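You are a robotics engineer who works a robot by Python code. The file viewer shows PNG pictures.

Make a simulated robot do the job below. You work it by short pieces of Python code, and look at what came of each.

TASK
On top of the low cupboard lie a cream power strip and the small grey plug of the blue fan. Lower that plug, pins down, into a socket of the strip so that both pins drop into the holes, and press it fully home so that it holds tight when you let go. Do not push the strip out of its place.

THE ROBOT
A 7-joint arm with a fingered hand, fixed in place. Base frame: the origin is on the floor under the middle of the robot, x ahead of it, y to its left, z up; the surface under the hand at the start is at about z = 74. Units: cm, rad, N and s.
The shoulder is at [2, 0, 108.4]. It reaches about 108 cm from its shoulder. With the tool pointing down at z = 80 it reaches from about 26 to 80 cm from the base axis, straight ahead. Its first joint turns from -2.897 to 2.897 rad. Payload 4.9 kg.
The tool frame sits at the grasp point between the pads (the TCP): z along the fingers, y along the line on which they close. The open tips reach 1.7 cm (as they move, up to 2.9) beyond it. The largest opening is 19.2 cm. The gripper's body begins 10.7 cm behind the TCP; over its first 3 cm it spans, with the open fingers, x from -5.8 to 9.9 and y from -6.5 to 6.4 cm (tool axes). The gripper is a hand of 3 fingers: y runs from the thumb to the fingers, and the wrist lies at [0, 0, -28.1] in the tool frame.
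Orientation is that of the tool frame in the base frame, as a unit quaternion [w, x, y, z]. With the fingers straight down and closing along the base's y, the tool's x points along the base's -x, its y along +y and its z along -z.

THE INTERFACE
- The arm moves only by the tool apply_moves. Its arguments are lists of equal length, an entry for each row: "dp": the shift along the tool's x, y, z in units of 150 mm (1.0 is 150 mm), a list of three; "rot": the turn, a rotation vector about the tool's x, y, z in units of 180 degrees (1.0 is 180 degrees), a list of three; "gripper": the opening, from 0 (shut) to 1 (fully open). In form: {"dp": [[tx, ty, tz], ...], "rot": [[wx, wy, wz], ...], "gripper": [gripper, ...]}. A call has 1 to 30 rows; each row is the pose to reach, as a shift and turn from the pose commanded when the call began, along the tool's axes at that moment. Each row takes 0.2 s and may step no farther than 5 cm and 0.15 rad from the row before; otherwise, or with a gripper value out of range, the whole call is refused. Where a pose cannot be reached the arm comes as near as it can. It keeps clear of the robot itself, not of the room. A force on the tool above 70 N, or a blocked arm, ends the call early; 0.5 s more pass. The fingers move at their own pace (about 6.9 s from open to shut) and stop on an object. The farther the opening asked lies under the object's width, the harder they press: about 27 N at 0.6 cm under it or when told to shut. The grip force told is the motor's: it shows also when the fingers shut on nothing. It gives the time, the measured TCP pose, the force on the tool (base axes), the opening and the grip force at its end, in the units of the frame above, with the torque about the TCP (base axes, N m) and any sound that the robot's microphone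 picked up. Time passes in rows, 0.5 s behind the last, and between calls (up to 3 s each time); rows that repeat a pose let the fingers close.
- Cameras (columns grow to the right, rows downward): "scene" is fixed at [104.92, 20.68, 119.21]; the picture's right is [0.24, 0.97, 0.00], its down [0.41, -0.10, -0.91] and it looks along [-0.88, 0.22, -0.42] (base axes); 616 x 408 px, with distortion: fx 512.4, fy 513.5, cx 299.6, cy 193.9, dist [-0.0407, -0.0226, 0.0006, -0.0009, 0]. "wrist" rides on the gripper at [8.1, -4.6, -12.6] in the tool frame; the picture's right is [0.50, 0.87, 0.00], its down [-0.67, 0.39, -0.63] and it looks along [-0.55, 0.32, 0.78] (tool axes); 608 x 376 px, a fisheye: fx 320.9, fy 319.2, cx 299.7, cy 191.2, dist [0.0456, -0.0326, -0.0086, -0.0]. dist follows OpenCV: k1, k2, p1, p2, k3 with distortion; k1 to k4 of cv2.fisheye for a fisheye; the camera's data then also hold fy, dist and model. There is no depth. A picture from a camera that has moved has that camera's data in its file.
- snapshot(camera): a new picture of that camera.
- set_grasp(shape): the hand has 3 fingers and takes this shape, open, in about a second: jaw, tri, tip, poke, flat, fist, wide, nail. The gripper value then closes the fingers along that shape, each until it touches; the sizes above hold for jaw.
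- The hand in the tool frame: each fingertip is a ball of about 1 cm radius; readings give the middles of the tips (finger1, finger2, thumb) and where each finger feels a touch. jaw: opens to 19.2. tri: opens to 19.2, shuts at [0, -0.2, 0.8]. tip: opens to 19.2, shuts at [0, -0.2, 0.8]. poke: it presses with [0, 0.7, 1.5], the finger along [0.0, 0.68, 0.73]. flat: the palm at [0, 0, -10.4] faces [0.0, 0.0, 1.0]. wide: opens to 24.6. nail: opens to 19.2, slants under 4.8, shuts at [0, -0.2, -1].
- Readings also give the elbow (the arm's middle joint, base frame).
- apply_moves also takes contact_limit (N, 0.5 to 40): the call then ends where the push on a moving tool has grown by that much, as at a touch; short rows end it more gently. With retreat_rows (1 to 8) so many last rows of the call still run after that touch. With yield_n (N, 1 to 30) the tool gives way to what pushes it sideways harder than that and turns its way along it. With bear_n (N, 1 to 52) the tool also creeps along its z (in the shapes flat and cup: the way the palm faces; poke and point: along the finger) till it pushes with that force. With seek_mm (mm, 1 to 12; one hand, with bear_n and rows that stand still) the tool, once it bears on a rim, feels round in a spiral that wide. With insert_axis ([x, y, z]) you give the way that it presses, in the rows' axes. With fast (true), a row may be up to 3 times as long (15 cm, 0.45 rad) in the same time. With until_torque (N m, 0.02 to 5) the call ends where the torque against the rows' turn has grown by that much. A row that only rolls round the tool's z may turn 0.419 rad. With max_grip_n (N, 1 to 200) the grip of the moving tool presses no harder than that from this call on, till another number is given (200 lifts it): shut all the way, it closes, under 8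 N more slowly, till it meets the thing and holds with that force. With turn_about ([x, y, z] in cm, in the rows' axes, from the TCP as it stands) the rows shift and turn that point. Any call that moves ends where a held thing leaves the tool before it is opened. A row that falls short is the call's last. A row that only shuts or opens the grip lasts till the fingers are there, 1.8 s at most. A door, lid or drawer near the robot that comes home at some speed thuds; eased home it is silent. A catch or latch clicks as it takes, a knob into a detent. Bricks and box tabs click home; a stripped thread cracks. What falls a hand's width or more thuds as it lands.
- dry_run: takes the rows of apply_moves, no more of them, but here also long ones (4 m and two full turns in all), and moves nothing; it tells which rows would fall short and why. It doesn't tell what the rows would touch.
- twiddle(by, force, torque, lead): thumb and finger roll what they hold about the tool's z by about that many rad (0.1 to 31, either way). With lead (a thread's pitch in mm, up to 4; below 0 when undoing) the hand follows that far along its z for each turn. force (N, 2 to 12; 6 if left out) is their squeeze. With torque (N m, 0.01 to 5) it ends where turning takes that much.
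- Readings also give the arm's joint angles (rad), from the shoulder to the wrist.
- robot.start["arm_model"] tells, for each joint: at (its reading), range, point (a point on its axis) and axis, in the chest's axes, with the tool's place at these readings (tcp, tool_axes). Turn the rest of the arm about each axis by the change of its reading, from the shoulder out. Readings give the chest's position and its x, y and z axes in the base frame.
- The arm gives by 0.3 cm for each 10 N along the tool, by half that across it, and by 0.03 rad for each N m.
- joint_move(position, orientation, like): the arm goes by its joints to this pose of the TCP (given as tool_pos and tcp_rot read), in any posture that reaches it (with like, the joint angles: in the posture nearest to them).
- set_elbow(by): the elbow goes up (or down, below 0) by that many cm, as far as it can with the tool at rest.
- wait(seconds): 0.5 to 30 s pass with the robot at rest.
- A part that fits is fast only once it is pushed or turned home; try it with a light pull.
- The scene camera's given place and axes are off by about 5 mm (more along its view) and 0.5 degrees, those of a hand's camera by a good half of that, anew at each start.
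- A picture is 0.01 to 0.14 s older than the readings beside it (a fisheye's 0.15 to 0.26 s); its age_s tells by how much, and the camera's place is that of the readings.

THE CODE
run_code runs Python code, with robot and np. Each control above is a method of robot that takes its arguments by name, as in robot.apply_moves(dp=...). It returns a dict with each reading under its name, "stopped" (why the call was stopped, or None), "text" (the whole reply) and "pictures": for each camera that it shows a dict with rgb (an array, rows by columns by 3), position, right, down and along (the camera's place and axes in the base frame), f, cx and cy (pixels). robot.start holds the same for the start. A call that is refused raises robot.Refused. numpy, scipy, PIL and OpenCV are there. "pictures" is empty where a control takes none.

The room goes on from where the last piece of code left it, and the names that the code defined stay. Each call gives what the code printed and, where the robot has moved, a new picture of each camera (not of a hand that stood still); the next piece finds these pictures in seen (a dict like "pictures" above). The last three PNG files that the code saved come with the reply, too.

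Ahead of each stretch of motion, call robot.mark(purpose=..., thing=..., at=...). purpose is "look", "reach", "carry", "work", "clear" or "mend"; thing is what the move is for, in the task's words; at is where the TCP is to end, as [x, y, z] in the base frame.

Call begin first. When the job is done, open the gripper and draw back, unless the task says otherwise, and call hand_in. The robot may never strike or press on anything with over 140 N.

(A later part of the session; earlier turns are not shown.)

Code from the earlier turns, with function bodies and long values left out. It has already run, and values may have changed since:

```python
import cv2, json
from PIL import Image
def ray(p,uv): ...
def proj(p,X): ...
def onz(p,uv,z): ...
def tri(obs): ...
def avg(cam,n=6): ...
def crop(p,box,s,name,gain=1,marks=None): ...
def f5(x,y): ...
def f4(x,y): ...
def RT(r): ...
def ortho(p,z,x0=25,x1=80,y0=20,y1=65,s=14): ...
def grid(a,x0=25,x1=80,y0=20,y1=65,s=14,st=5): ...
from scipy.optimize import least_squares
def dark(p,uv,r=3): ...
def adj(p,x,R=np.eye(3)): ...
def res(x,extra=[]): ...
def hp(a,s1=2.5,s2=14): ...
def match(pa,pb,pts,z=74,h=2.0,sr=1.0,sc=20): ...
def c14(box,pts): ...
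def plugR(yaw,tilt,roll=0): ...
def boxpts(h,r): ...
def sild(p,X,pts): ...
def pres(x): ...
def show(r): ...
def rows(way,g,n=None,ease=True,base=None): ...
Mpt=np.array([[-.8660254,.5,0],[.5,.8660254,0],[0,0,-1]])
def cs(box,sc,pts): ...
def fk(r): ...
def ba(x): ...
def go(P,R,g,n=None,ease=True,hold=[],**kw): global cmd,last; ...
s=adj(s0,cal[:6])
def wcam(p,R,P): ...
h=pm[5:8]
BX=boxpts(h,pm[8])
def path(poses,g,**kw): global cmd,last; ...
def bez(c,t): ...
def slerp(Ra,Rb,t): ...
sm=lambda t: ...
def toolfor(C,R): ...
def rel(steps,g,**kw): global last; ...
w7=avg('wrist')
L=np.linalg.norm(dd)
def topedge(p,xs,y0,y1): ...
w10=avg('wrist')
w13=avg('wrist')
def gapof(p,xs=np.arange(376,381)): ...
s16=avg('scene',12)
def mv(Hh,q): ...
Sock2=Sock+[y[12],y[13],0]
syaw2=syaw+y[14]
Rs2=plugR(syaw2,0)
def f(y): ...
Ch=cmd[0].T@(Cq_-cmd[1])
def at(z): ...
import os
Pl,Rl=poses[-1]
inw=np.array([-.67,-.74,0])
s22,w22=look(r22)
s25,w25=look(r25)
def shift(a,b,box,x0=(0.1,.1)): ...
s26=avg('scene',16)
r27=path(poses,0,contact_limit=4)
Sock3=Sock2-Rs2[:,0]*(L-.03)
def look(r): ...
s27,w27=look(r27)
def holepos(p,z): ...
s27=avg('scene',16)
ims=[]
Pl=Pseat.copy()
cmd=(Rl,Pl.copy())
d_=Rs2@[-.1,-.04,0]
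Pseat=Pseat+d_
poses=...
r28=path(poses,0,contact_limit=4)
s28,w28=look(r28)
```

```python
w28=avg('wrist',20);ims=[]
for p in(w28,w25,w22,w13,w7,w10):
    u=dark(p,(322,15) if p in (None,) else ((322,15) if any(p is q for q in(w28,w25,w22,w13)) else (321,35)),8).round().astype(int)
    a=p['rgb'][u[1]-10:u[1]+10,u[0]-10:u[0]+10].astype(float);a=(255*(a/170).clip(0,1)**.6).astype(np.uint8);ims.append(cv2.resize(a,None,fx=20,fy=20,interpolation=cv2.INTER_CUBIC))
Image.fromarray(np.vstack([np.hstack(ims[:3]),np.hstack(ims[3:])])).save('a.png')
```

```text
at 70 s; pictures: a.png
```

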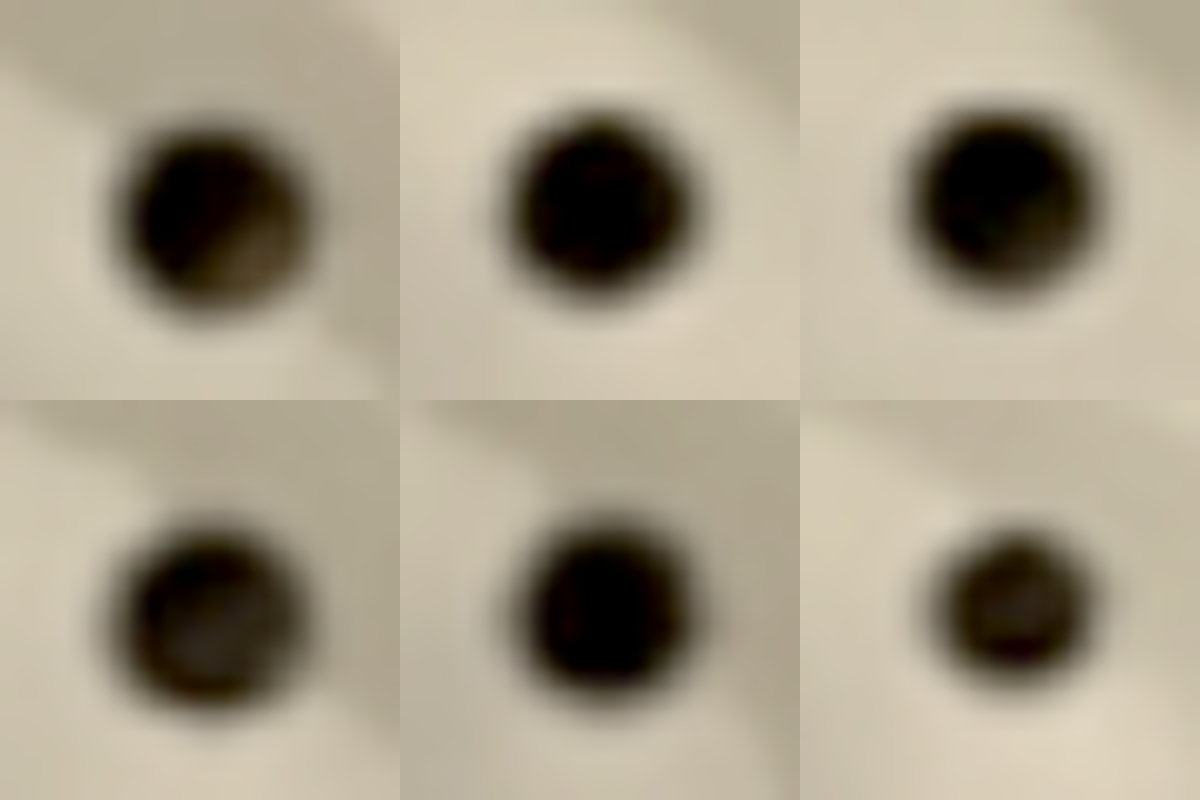

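```python
Pz0=cmd[1]+Rs2@[.03,.035,0];Pz0[2]=78.6
def press(F,n=4,hold=3,k=.17):
    d=F/16.;poses=[(Pz0,Rl)]+[(Pz0+(inw*k+[0,0,-1])*d*t,Rl) for t in list(sm(np.arange(1,n+1)/n))+[1]*hold]
    return path(poses,0)
def pull(z=.18,n=4,hold=5):
    Pc=cmd[1].copy();Pt_=Pz0+[0,0,z]
    return path([(Pc+(Pt_-Pc)*t,Rl) for t in list(sm(np.arange(1,n+1)/n))+[1]*hold],0)
r29=press(7.5,3);s29,w29=look(r29);print(holepos(w29,78.57))
```

```text
every row is in reach
fingertips at the last pose, as now bent (base frame): [[39.9, 49.1, 77.6], [42.1, 48.0, 77.7], [41.6, 45.5, 77.6]]
t: 71.9
tool_pos: [41.79, 47.92, 78.46]
tcp_rot: [-0.037, 0.02, 0.999, -0.025]
ft_force: [1.3, -1.8, 6.5]
mean force: [0.64, -1.28, 7.47]
moment: [-0.05, 0.1, 0.02]
opening: 2.34
grip_force: 20.3
shape: jaw
fingertips: [[1.9, 1.13, 0.61], [-0.32, 0.18, 0.36], [-0.02, -2.2, 0.58]]
touch: [[1.5, 0.71, 0.62], [0.23, -0.22, 0.51], [0.26, -1.56, 0.62]]
joint angles: [-0.97, 0.695, 0.274, 1.255, 0.042, 1.002, -0.585]
elbow: [18.06, 23.58, 129.1]
joints allow a turn about the tool's z of: [3.491, -2.269]
chest position: [0.05, 0.15, 108.46]
chest axes: [[1.0, 0.0, 0.0], [0.0, 1.0, 0.0], [0.0, 0.0, 1.0]]
cmd [41.871 47.923 78.131] tips z [77.933 78.069 77.994]
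strip [ 0.098 -0.046] [-0.008 -0.007] [ 0.023 -0.01 ]
edge 237.63319462903848 [0.118]
(array([325.331,  14.405]), array([-7.617,  1.096, 76.76 ]))
at 72 s; pictures: scene, wrist, a.png, b.png
```

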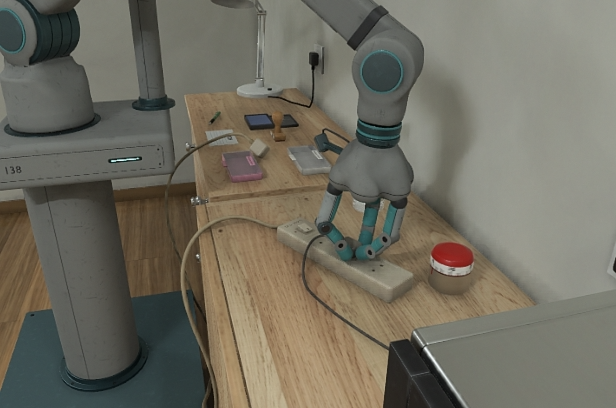

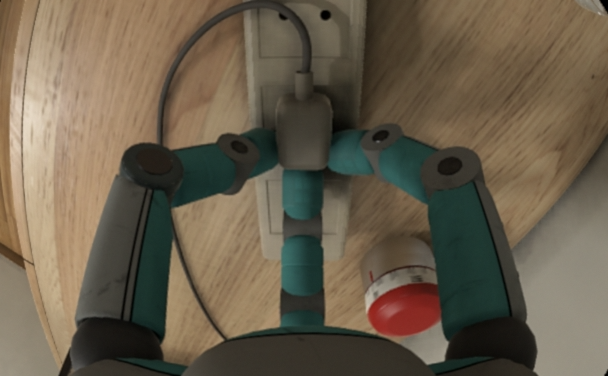

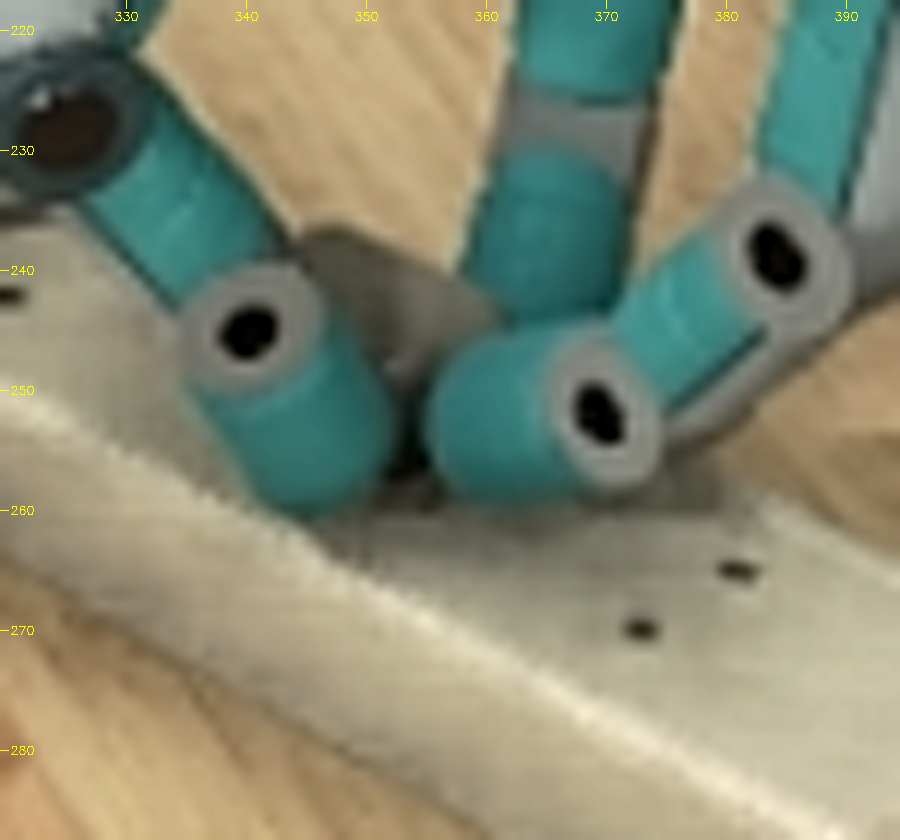

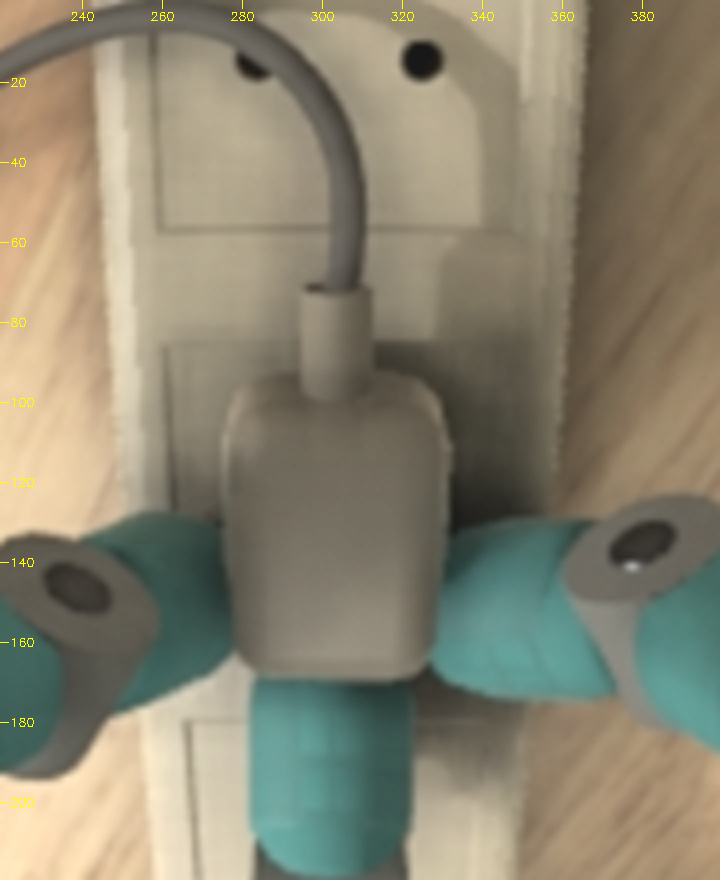

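```python
robot.mark(purpose='work',thing='light test pull on the grey plug',at=(Pz0+[0,0,.2]).round(1).tolist())
r30=pull(.22);s30,w30=look(r30)
```

```text
every row is in reach
fingertips at the last pose, as now bent (base frame): [[39.9, 49.1, 78.3], [42.1, 48.0, 78.4], [41.7, 45.7, 78.3]]
t: 73.8
tool_pos: [41.96, 47.87, 78.73]
tcp_rot: [-0.037, 0.02, 0.999, -0.025]
ft_force: [0.2, 1.2, -1.1]
mean force: [0.23, -0.03, -0.48]
moment: [0.01, -0.03, -0.02]
opening: 2.29
grip_force: 14.3
shape: jaw
fingertips: [[1.87, 1.28, 0.64], [-0.32, 0.18, 0.36], [-0.02, -2.2, 0.58]]
touch: [[1.54, 0.72, 0.64], [0.33, -0.09, 0.5], [0.3, -1.58, 0.62]]
joint angles: [-0.97, 0.689, 0.274, 1.258, 0.04, 1.004, -0.585]
elbow: [18.1, 23.55, 129.2]
joints allow a turn about the tool's z of: [3.491, -2.269]
chest position: [0.06, 0.16, 108.46]
chest axes: [[1.0, 0.0, -0.0001], [0.0, 1.0, -0.0001], [0.0001, 0.0001, 1.0]]
cmd [41.924 47.982 78.82 ] tips z [78.163 78.339 78.264]
strip [ 0.017 -0.027] [ 0.007 -0.008] [ 0.108 -0.088]
edge 237.0100376717937 [0.237]
at 74 s; pictures: scene, wrist, a.png, b.png
```

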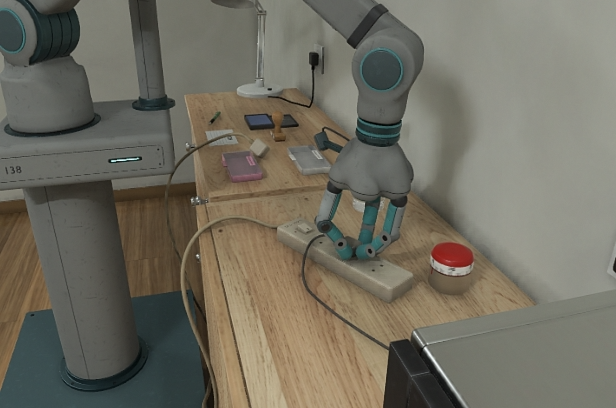

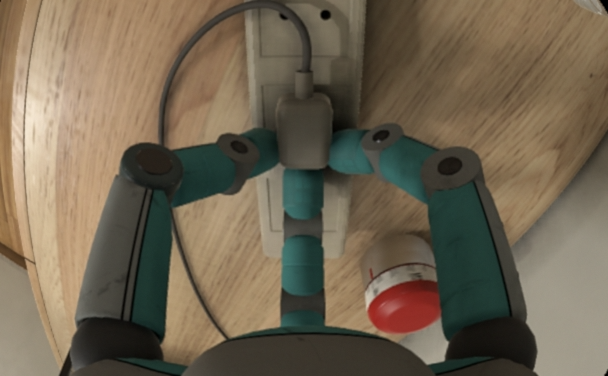

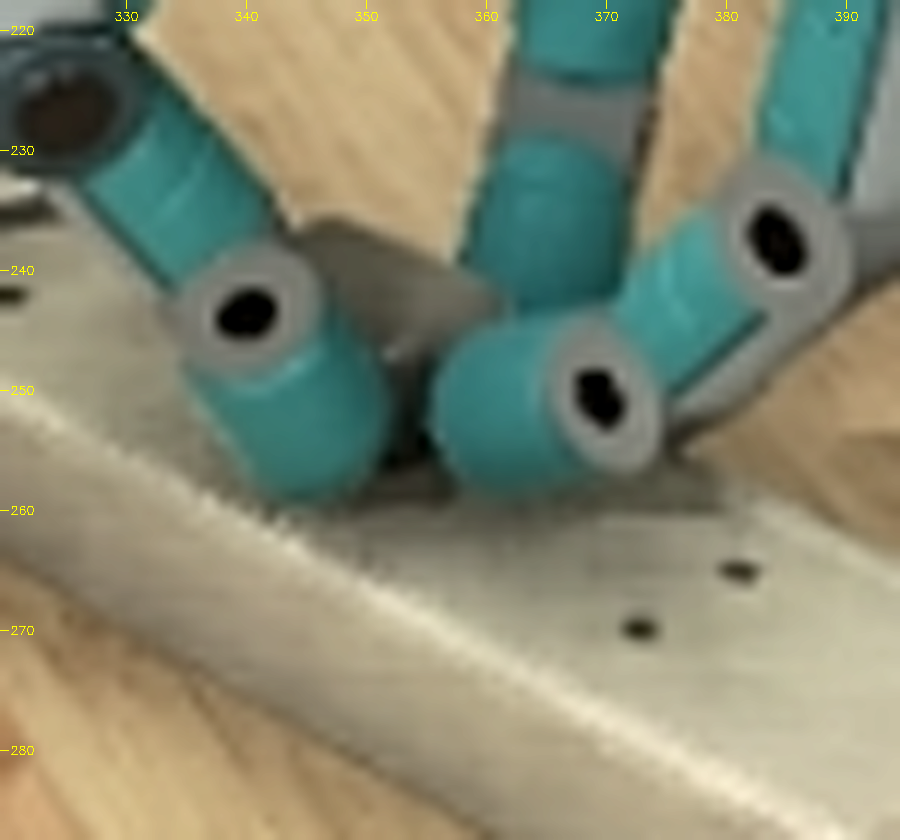

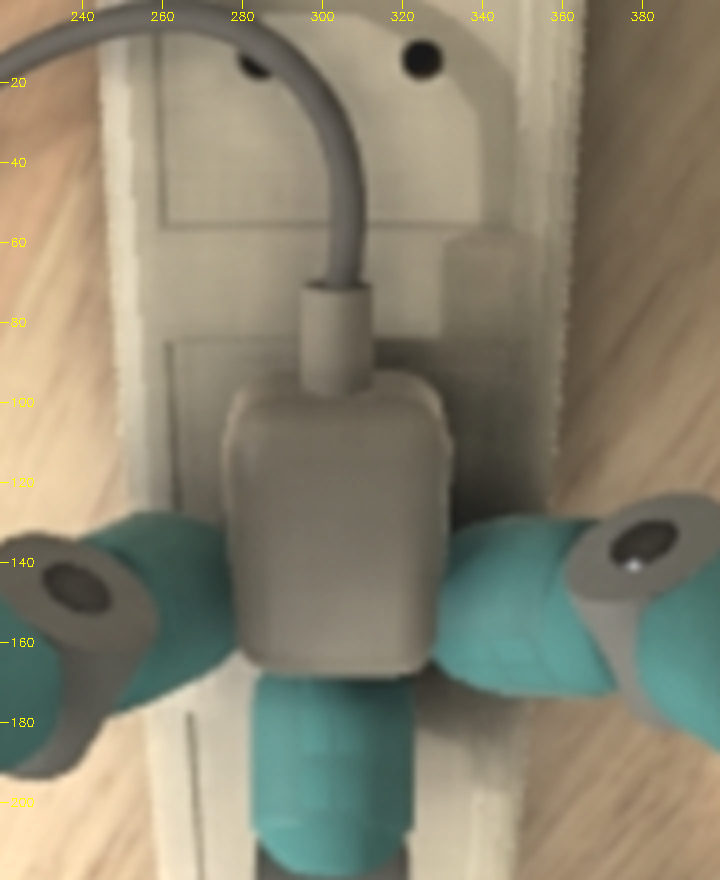

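```python
robot.mark(purpose='work',thing='press the grey plug fully home',at=Pz0.round(1).tolist())
ax=np.array([-.1,-.13,-1]);ax=(Rl.T@ax/np.linalg.norm(ax)).tolist();n=8
r31=last=robot.apply_moves(dp=[[0,0,0]]*n,rot=[[0,0,0]]*n,gripper=[0]*n,bear_n=22,seek_mm=1,insert_axis=ax);show(r31)
s31,w31=look(r31);print(holepos(w31,78.45));R_,P_=RT(r31);print(r31['touch'])
```

```text
t: 90.9
tool_pos: [42.04, 47.84, 78.43]
tcp_rot: [-0.038, 0.02, 0.999, -0.024]
ft_force: [0.9, 0.0, 5.4]
mean force: [0.05, -0.35, 4.71]
moment: [-0.07, 0.02, 0.02]
opening: 2.39
grip_force: 20.1
shape: jaw
fingertips: [[1.79, 1.22, 0.6], [-0.32, 0.18, 0.36], [-0.02, -2.2, 0.58]]
touch: [[1.45, 0.72, 0.62], [0.27, -0.24, 0.44], [0.31, -1.64, 0.64]]
joint angles: [-0.97, 0.689, 0.283, 1.253, 0.042, 0.998, -0.585]
elbow: [18.12, 23.5, 129.31]
joints allow a turn about the tool's z of: [3.491, -2.269]
the tool went since the first touch: [0.02, -0.05, -0.04]
chest position: [0.05, 0.16, 108.46]
chest axes: [[1.0, 0.0, 0.0], [0.0, 1.0, 0.0], [0.0, 0.0, 1.0]]
cmd [41.924 47.982 78.82 ] tips z [77.906 78.039 77.96 ]
strip [-0.113 -0.317] [-0.678 -0.162] [-0.473 -0.4  ]
edge 237.69230643016712 [0.079]
(array([326.389,  12.202]), array([-7.728,  1.135, 76.76 ]))
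[[1.45, 0.72, 0.62], [0.27, -0.24, 0.44], [0.31, -1.64, 0.64]]
at 91 s; pictures: scene, wrist, a.png, b.png
```

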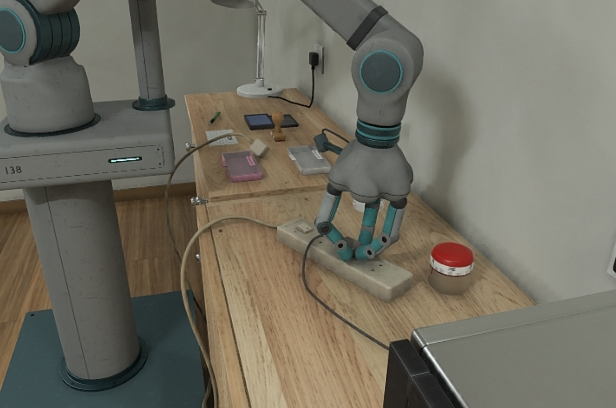

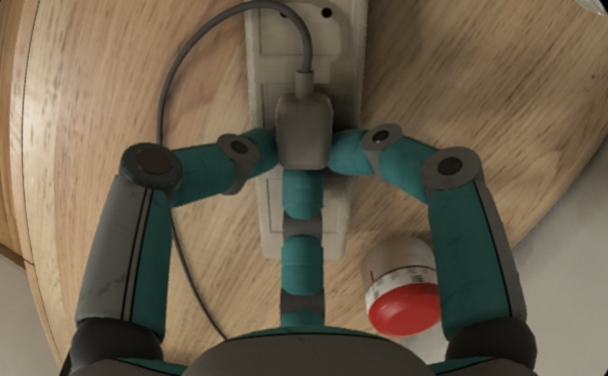

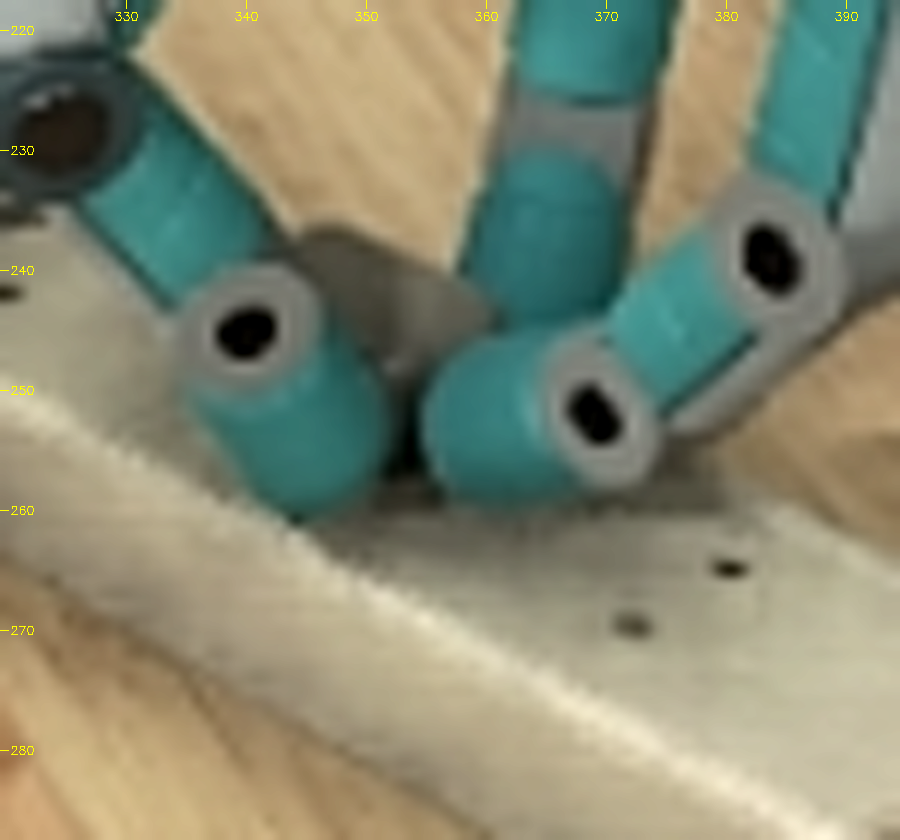

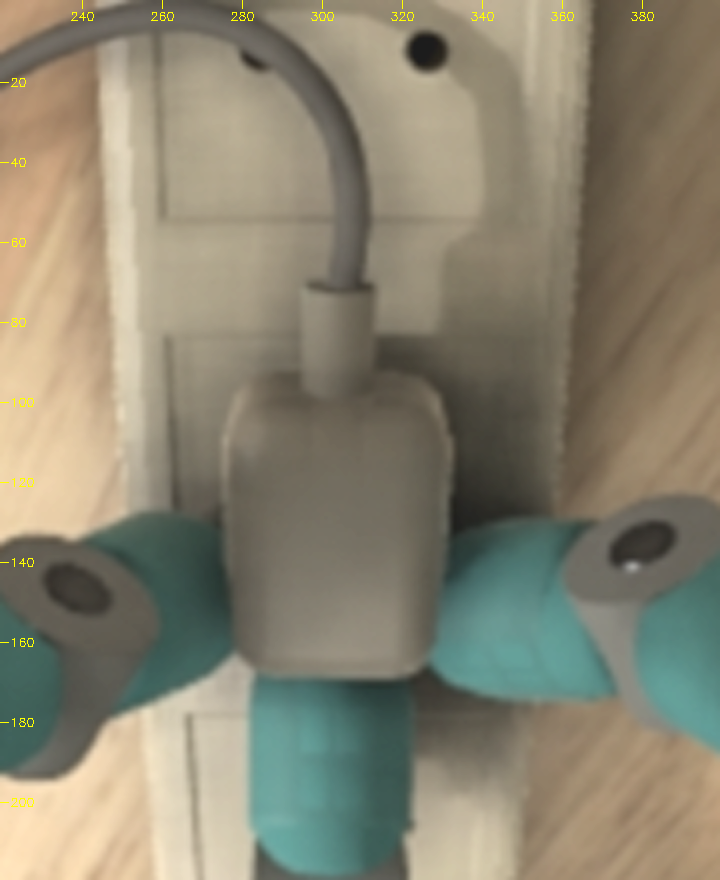

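```python
Pz0=Pz0+[0.0,-.05,-.03];cmd=(Rl,Pz0+(inw*.17+[0,0,-1])*.32)
inw=np.array([-.55,-.83,0])
Pc=cmd[1].copy();Pb=Pz0+(inw*.2+[0,0,-1])*1.85
r32=path([(Pc+(Pb-Pc)*t,Rl) for t in(.1,.3,.52,.74,.9,1,1,1,1)],0)
s32,w32=look(r32)
```

```text
every row is in reach
fingertips at the last pose, as now bent (base frame): [[39.9, 48.7, 76.1], [41.9, 47.7, 76.2], [41.5, 45.3, 76.2]]
t: 92.9
tool_pos: [41.98, 47.95, 78.46]
tcp_rot: [-0.036, 0.02, 0.999, -0.027]
ft_force: [-2.8, -2.5, 31.7]
mean force: [-3.48, -2.44, 32.16]
moment: [-0.37, 0.21, -0.02]
opening: 2.47
grip_force: 20.1
shape: jaw
fingertips: [[1.75, 1.32, 0.55], [-0.18, 0.19, 0.36], [-0.02, -2.2, 0.58]]
touch: [[1.52, 0.82, 0.62], [0.35, -0.26, 0.44], [0.02, -1.94, 0.99]]
joint angles: [-0.97, 0.693, 0.283, 1.25, 0.037, 1.0, -0.583]
elbow: [18.11, 23.81, 129.07]
joints allow a turn about the tool's z of: [3.491, -2.269]
chest position: [0.02, 0.13, 108.46]
chest axes: [[1.0, 0.0, 0.0003], [0.0, 1.0, 0.0003], [-0.0003, -0.0003, 1.0]]
cmd [41.721 47.625 76.72 ] tips z [77.963 78.078 78.003]
strip [-0.05  -0.263] [-0.563 -0.167] [-0.284 -0.343]
edge 237.69059644569631 [0.083]
at 93 s; pictures: scene, wrist, a.png, b.png
```

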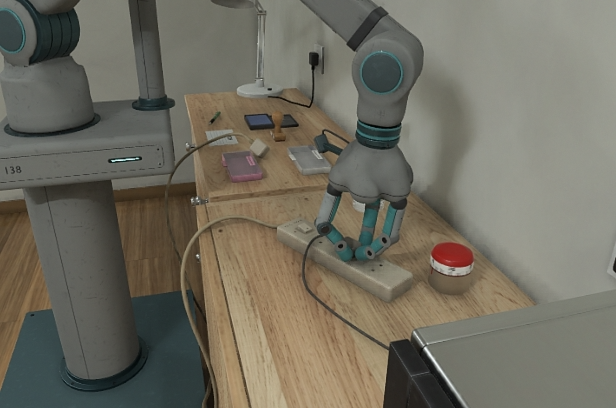

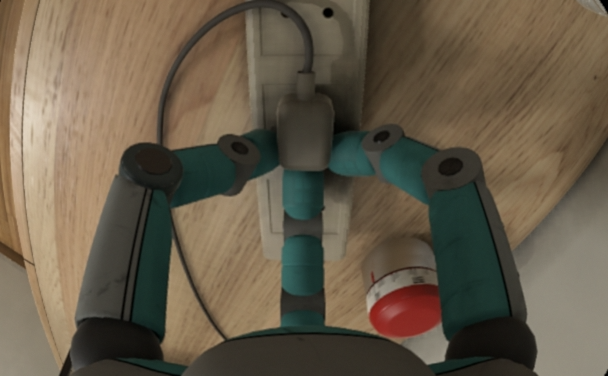

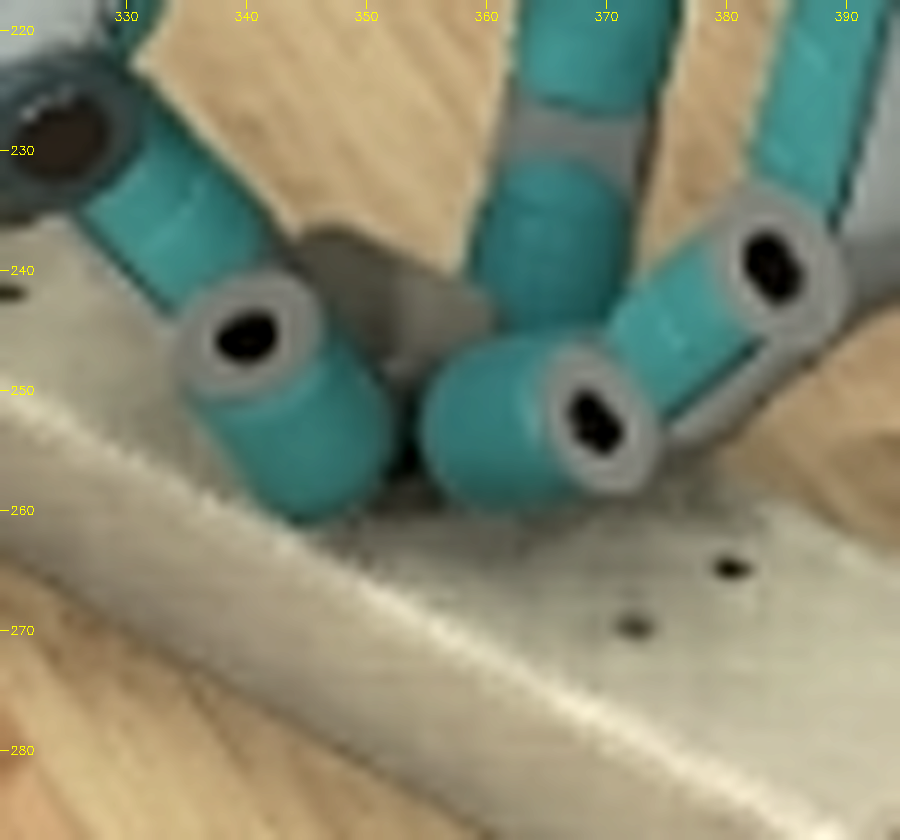

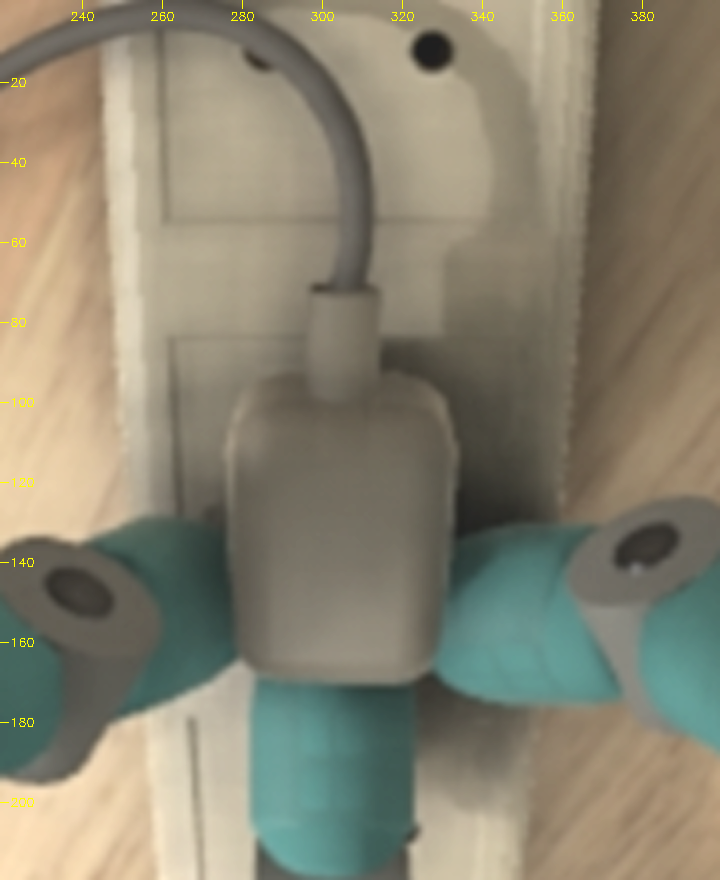

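```python
robot.mark(purpose='work',thing='light test pull on the grey plug',at=(Pz0+[0,0,.3]).round(1).tolist())
r33=pull(.42,6);s33,w33=look(r33)
```

```text
every row is in reach
fingertips at the last pose, as now bent (base frame): [[40.1, 49.1, 78.5], [42.0, 48.0, 78.5], [41.7, 45.6, 78.4]]
t: 95.2
tool_pos: [41.76, 47.68, 78.81]
tcp_rot: [-0.037, 0.02, 0.999, -0.026]
ft_force: [0.7, -0.5, -0.9]
mean force: [0.04, 0.14, -0.42]
moment: [0.03, -0.04, 0.01]
opening: 2.34
grip_force: 14.0
shape: jaw
fingertips: [[1.85, 1.31, 0.52], [-0.35, 0.2, 0.41], [0.0, -2.17, 0.68]]
touch: [[1.42, 0.68, 0.6], [0.37, -0.18, 0.53], [0.31, -1.58, 0.65]]
joint angles: [-0.97, 0.681, 0.284, 1.257, 0.04, 1.004, -0.585]
elbow: [18.13, 23.5, 129.39]
joints allow a turn about the tool's z of: [3.491, -2.269]
chest position: [0.06, 0.16, 108.46]
chest axes: [[1.0, 0.0, -0.0001], [0.0, 1.0, -0.0001], [0.0001, 0.0001, 1.0]]
cmd [41.924 47.932 78.99 ] tips z [78.357 78.365 78.249]
strip [-0.115 -0.326] [-0.675 -0.261] [-0.407 -0.503]
edge 236.36234919632577 [0.309]
at 95 s; pictures: scene, wrist, a.png, b.png
```

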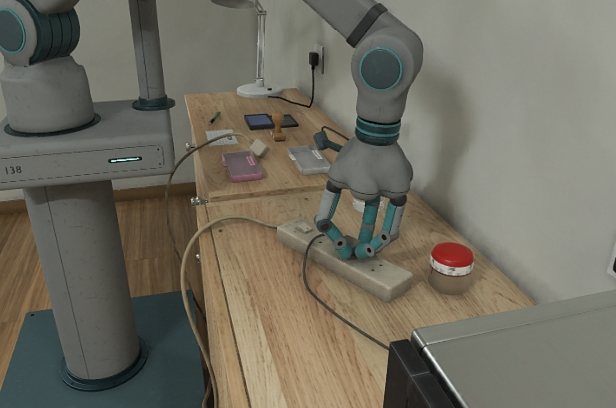

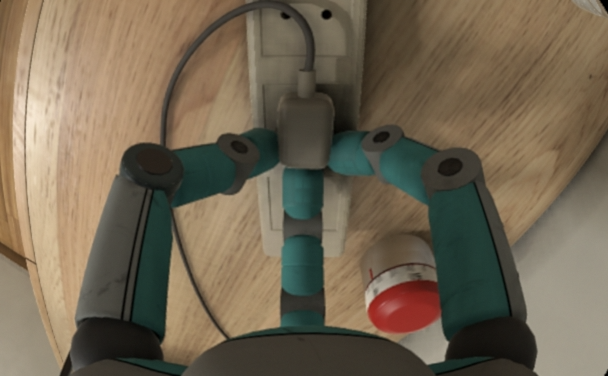

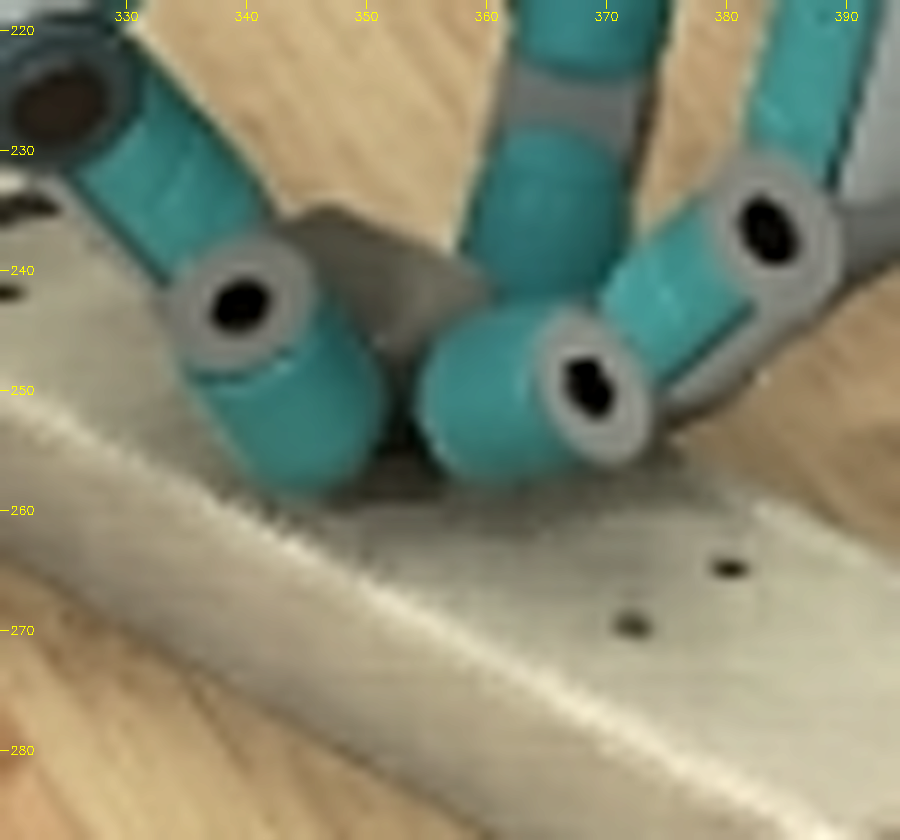

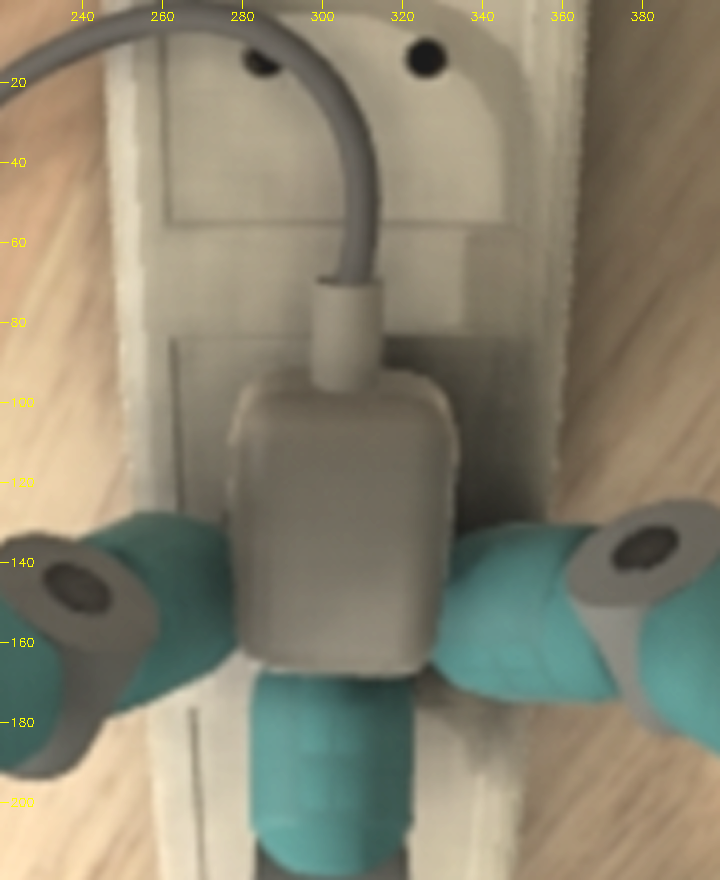

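```python
def mf(t=2):
    r=robot.wait(seconds=t);return r['t'],r['tool_pos'],r['ft_force'],r.get('mean force'),r['moment']
print(mf())
robot.mark(purpose='mend',thing='lift the grey plug clear to press it home again',at=(Pz0+[0,0,2.6]).round(1).tolist())
r34=pull(1.0,3,6);s34,w34=look(r34)
```

```text
(97.2, [41.76, 47.68, 78.81], [0.2, 1.1, 0.4], [0.1, 0.09, -0.39], [0.01, 0.01, -0.02])
every row is in reach
fingertips at the last pose, as now bent (base frame): [[40.1, 49.1, 79.0], [42.1, 48.0, 79.1], [41.7, 45.6, 78.9]]
t: 99.2
tool_pos: [41.83, 47.76, 79.4]
tcp_rot: [-0.037, 0.02, 0.999, -0.026]
ft_force: [0.2, -0.5, -0.2]
mean force: [0.14, -0.01, -0.5]
moment: [0.02, -0.02, 0.01]
opening: 2.34
grip_force: 14.3
shape: jaw
fingertips: [[1.85, 1.31, 0.52], [-0.35, 0.2, 0.41], [0.0, -2.17, 0.68]]
touch: [[1.52, 0.7, 0.54], [0.42, -0.19, 0.46], [0.29, -1.59, 0.53]]
joint angles: [-0.97, 0.674, 0.281, 1.258, 0.04, 1.014, -0.583]
elbow: [18.25, 23.07, 129.79]
joints allow a turn about the tool's z of: [3.491, -2.269]
chest position: [0.06, 0.16, 108.46]
chest axes: [[1.0, 0.0, -0.0001], [0.0, 1.0, -0.0001], [0.0001, 0.0001, 1.0]]
cmd [41.924 47.932 79.57 ] tips z [78.947 78.955 78.839]
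strip [-0.144 -0.311] [-0.667 -0.278] [-0.407 -0.515]
edge 232.56217320382055 [0.974]
at 99 s; pictures: scene, wrist, a.png, b.png
```

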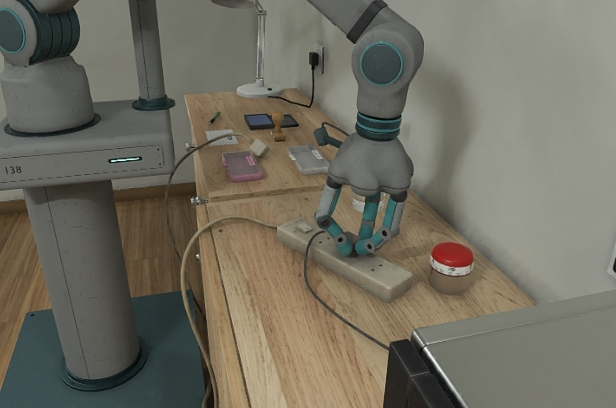

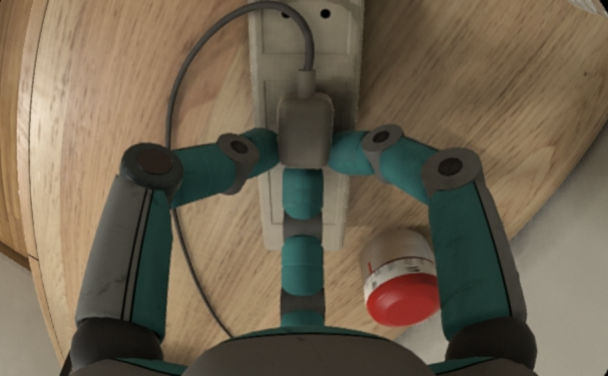

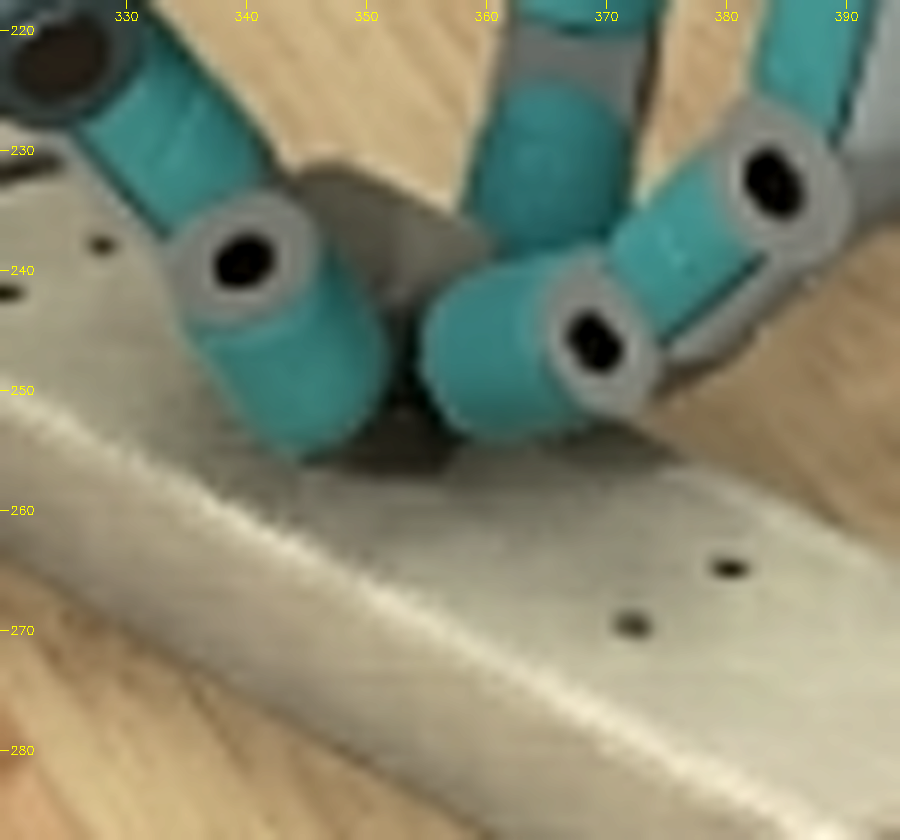

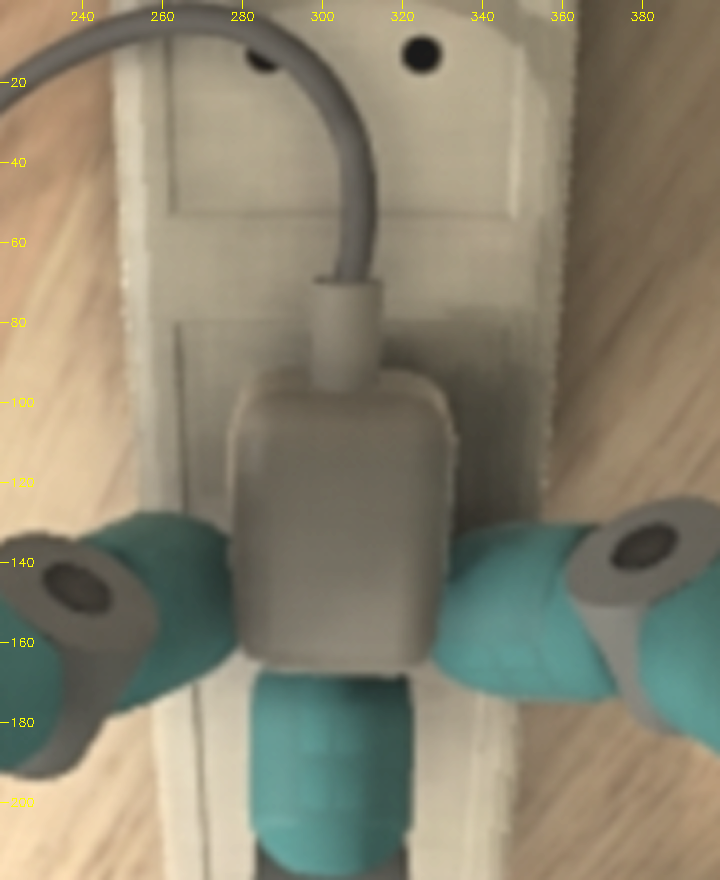

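```python
Cn=Pz0+Rl@Ch;print(Cn,Sock3)
robot.mark(purpose='work',thing='grey plug down onto its seat',at=Pz0.round(1).tolist())
r35=path([(Pz0+[0,0,.3],Rl),(Pz0+(inw*.3+[0,0,-1])*.6,Rl),(Pz0+(inw*.3+[0,0,-1])*.6,Rl),(Pz0+(inw*.3+[0,0,-1])*.2,Rl),(Pz0+[0,0,.02],Rl)],0)
Rup2=plugR(syaw2-2*np.pi/3,0)@Mpt;Ptop=np.array([Cn[0]-.03,Cn[1],81.6])
robot.mark(purpose='reach',thing='top of the grey plug, to press it home',at=Ptop.round(1).tolist())
g=3.8/19.2
poses=[(Pz0+[0,0,z],Rl) for z in(.04,.07,.15,.55,1.25,2.0)];G=[g]*6
Pa=poses[-1][0];n=20
for i in range(1,n+1):
    u=i/n;t=.6*sm(u)+.4*u;P=Pa+(Ptop-Pa)*sm(u*1.3);P[2]=81.6+.45*np.sin(np.pi*u)-1.0*np.exp(-u*n/1.1)
    poses.append((P,slerp(Rl,Rup2,t)));G.append(g if i<5 else 0)
r36=path(poses,G,max_grip_n=200)
s36,w36=look(r36)
```

```text
[40.069 46.944 77.828] [40.108 47.03  76.763]
every row is in reach
fingertips at the last pose, as now bent (base frame): [[40.1, 49.1, 78.0], [42.1, 48.0, 78.1], [41.7, 45.6, 77.9]]
t: 100.7
tool_pos: [41.92, 47.86, 78.54]
tcp_rot: [-0.038, 0.02, 0.999, -0.027]
ft_force: [0.2, -0.1, 2.3]
moment: [-0.02, 0.01, -0.03]
opening: 2.34
grip_force: 13.8
shape: jaw
fingertips: [[1.85, 1.31, 0.52], [-0.16, 0.21, 0.37], [0.02, -2.28, 0.57]]
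touch: [[1.51, 0.61, 0.59], [0.4, -0.22, 0.39], [0.37, -1.6, 0.59]]
joint angles: [-0.97, 0.689, 0.284, 1.25, 0.042, 1.004, -0.585]
elbow: [18.63, 23.73, 128.96]
joints allow a turn about the tool's z of: [3.491, -2.269]
chest position: [0.05, 0.16, 108.46]
chest axes: [[1.0, 0.0, 0.0], [0.0, 1.0, -0.0001], [0.0, 0.0001, 1.0]]
every row is in reach
fingertips at the last pose, as now bent (base frame): [[42.0, 47.7, 80.9], [40.1, 46.5, 81.1], [38.1, 48.0, 80.9]]
t: 107.0
tool_pos: [40.12, 46.8, 81.54]
tcp_rot: [-0.002, 0.873, 0.487, 0.001]
ft_force: [-0.6, 0.3, 0.1]
moment: [0.0, -0.02, 0.02]
opening: 0.01
grip_force: 3.1
shape: jaw
fingertips: [[0.76, 0.46, 0.85], [-0.89, 0.44, 0.84], [0.03, -0.84, 0.84]]
joint angles: [-1.0, 0.503, 0.337, 1.421, 0.003, 0.878, 1.552]
elbow: [15.38, 21.08, 133.48]
joints allow a turn about the tool's z of: [1.396, -4.538]
chest position: [0.05, 0.16, 108.46]
chest axes: [[1.0, 0.0, 0.0], [0.0, 1.0, -0.0001], [0.0, 0.0001, 1.0]]
cmd [40.039 46.944 81.6  ] tips z [80.692 80.696 80.702]
strip [-0.173 -0.282] [-0.576 -0.323] [-0.324 -0.486]
edge 240.68509615384616 [-0.434]
at 107 s; pictures: scene, wrist, a.png, b.png
```

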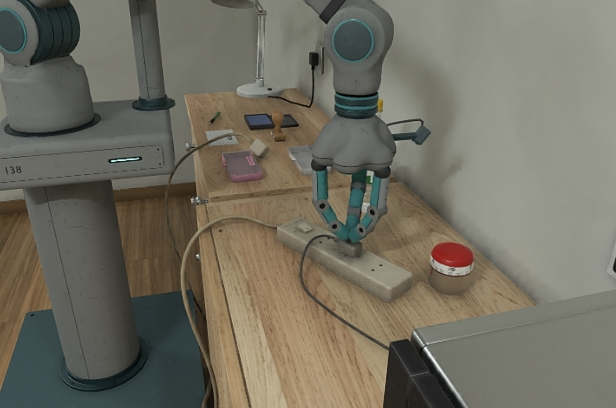

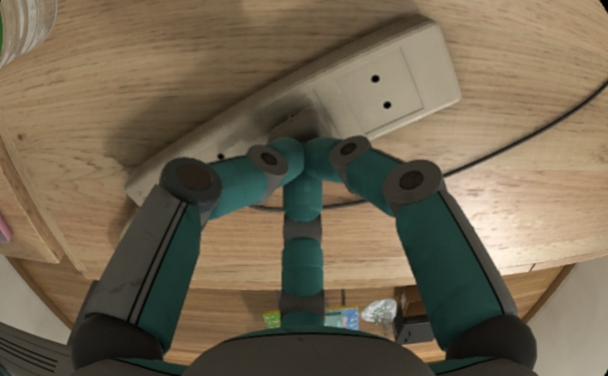

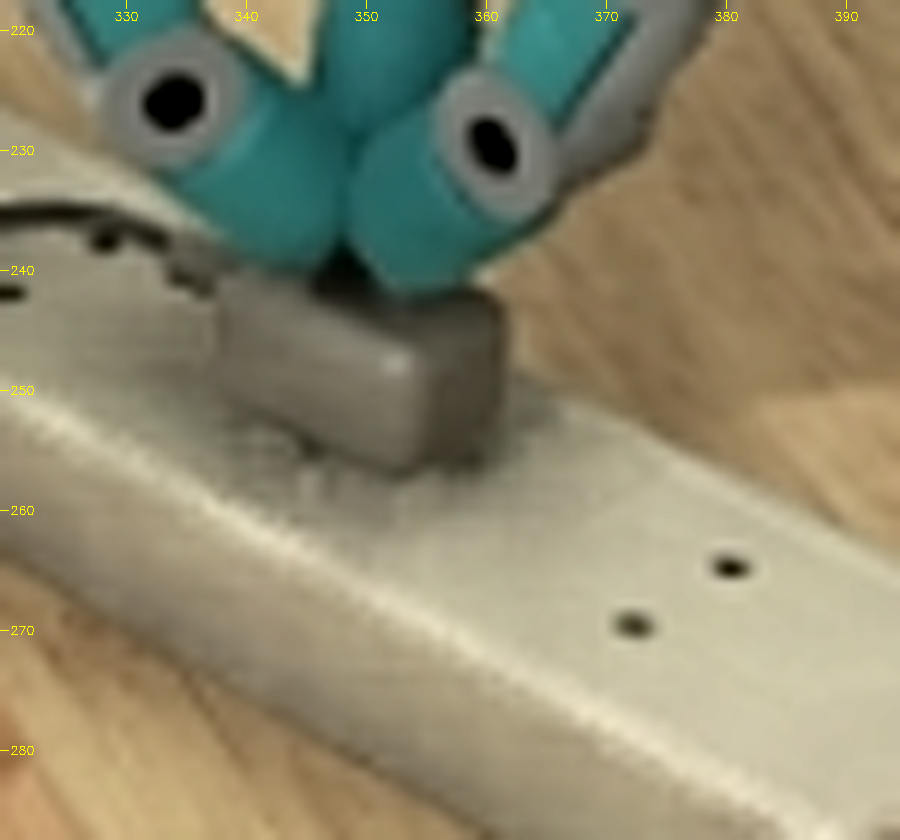

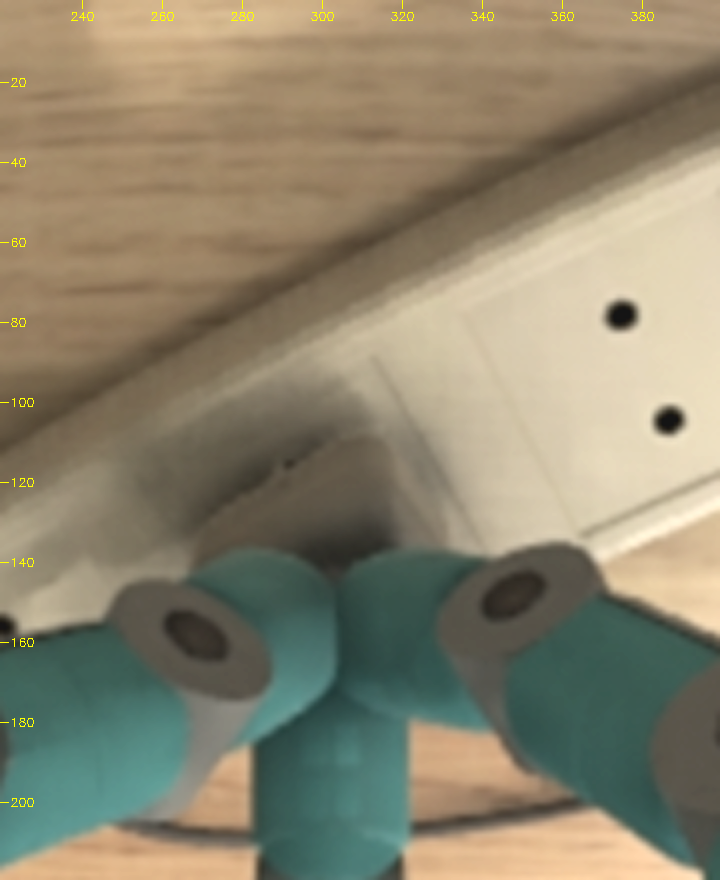

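```python
inw=np.array([-.65,-.76,0]);Pk=Ptop.copy();Pk[2]=81.0
robot.mark(purpose='work',thing='press the grey plug fully home',at=[40.0,46.9,80.8])
poses=[(Ptop+[0,0,-.15],Rup2),(Ptop+[0,0,-.4],Rup2)]+[(Pk+(inw*.32+[0,0,-1])*d,Rup2) for d in(.05,.35,.7,1.1,1.5,1.85,2.1,2.2,2.2,2.2)]
r37=path(poses,0)
s37,w37=look(r37)
def cmpw(ps,name='b.png',box=(262,85,342,145),sc=8):
    ims=[]
    for p in ps:
        a=p['rgb'][box[1]:box[3],box[0]:box[2]].astype(float);a=np.clip((a-a.mean())*2+128,0,255).astype(np.uint8);ims.append(cv2.resize(a,None,fx=sc,fy=sc,interpolation=cv2.INTER_CUBIC))
    Image.fromarray(np.hstack(ims)).save(name)
cmpw([w36,w37])
print('scene plug',shift(s36,s37,(348,246,363,258)),'boot',shift(s36,s37,(322,232,337,243)))
print('wrist plug',shift(w36,w37,(298,105,320,128)),'holes',shift(w36,w37,(365,70,395,112)))
```

```text
every row is in reach
fingertips at the last pose, as now bent (base frame): [[40.4, 46.7, 77.8], [39.5, 45.3, 77.9], [38.8, 46.8, 77.9]]
t: 109.5
tool_pos: [39.87, 46.87, 80.87]
tcp_rot: [-0.005, 0.873, 0.488, 0.007]
ft_force: [-0.1, -4.2, 37.6]
mean force: [-0.47, -3.15, 38.18]
moment: [-0.09, 0.1, -0.02]
opening: 0.01
grip_force: 27.0
shape: jaw
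fingertips: [[0.69, 0.36, 0.72], [-0.7, 0.35, 0.76], [0.09, -0.63, 0.7]]
joint angles: [-1.002, 0.499, 0.347, 1.431, 0.002, 0.846, 1.552]
elbow: [15.47, 21.01, 133.5]
joints allow a turn about the tool's z of: [1.396, -4.538]
chest position: [0.02, 0.12, 108.46]
chest axes: [[1.0, 0.0, 0.0003], [0.0, 1.0, 0.0004], [-0.0003, -0.0004, 1.0]]
cmd [39.582 46.409 78.8  ] tips z [80.161 80.097 80.173]
strip [-0.183 -0.176] [-0.365 -0.228] [-0.356 -0.266]
operands could not be broadcast together with shapes (0,) (5,) 
scene plug [0.168 0.191] boot [0.188 0.025]
wrist plug [0.812 3.636] holes [-0.562 -6.294]
at 110 s; pictures: scene, wrist, a.png, b.png
```

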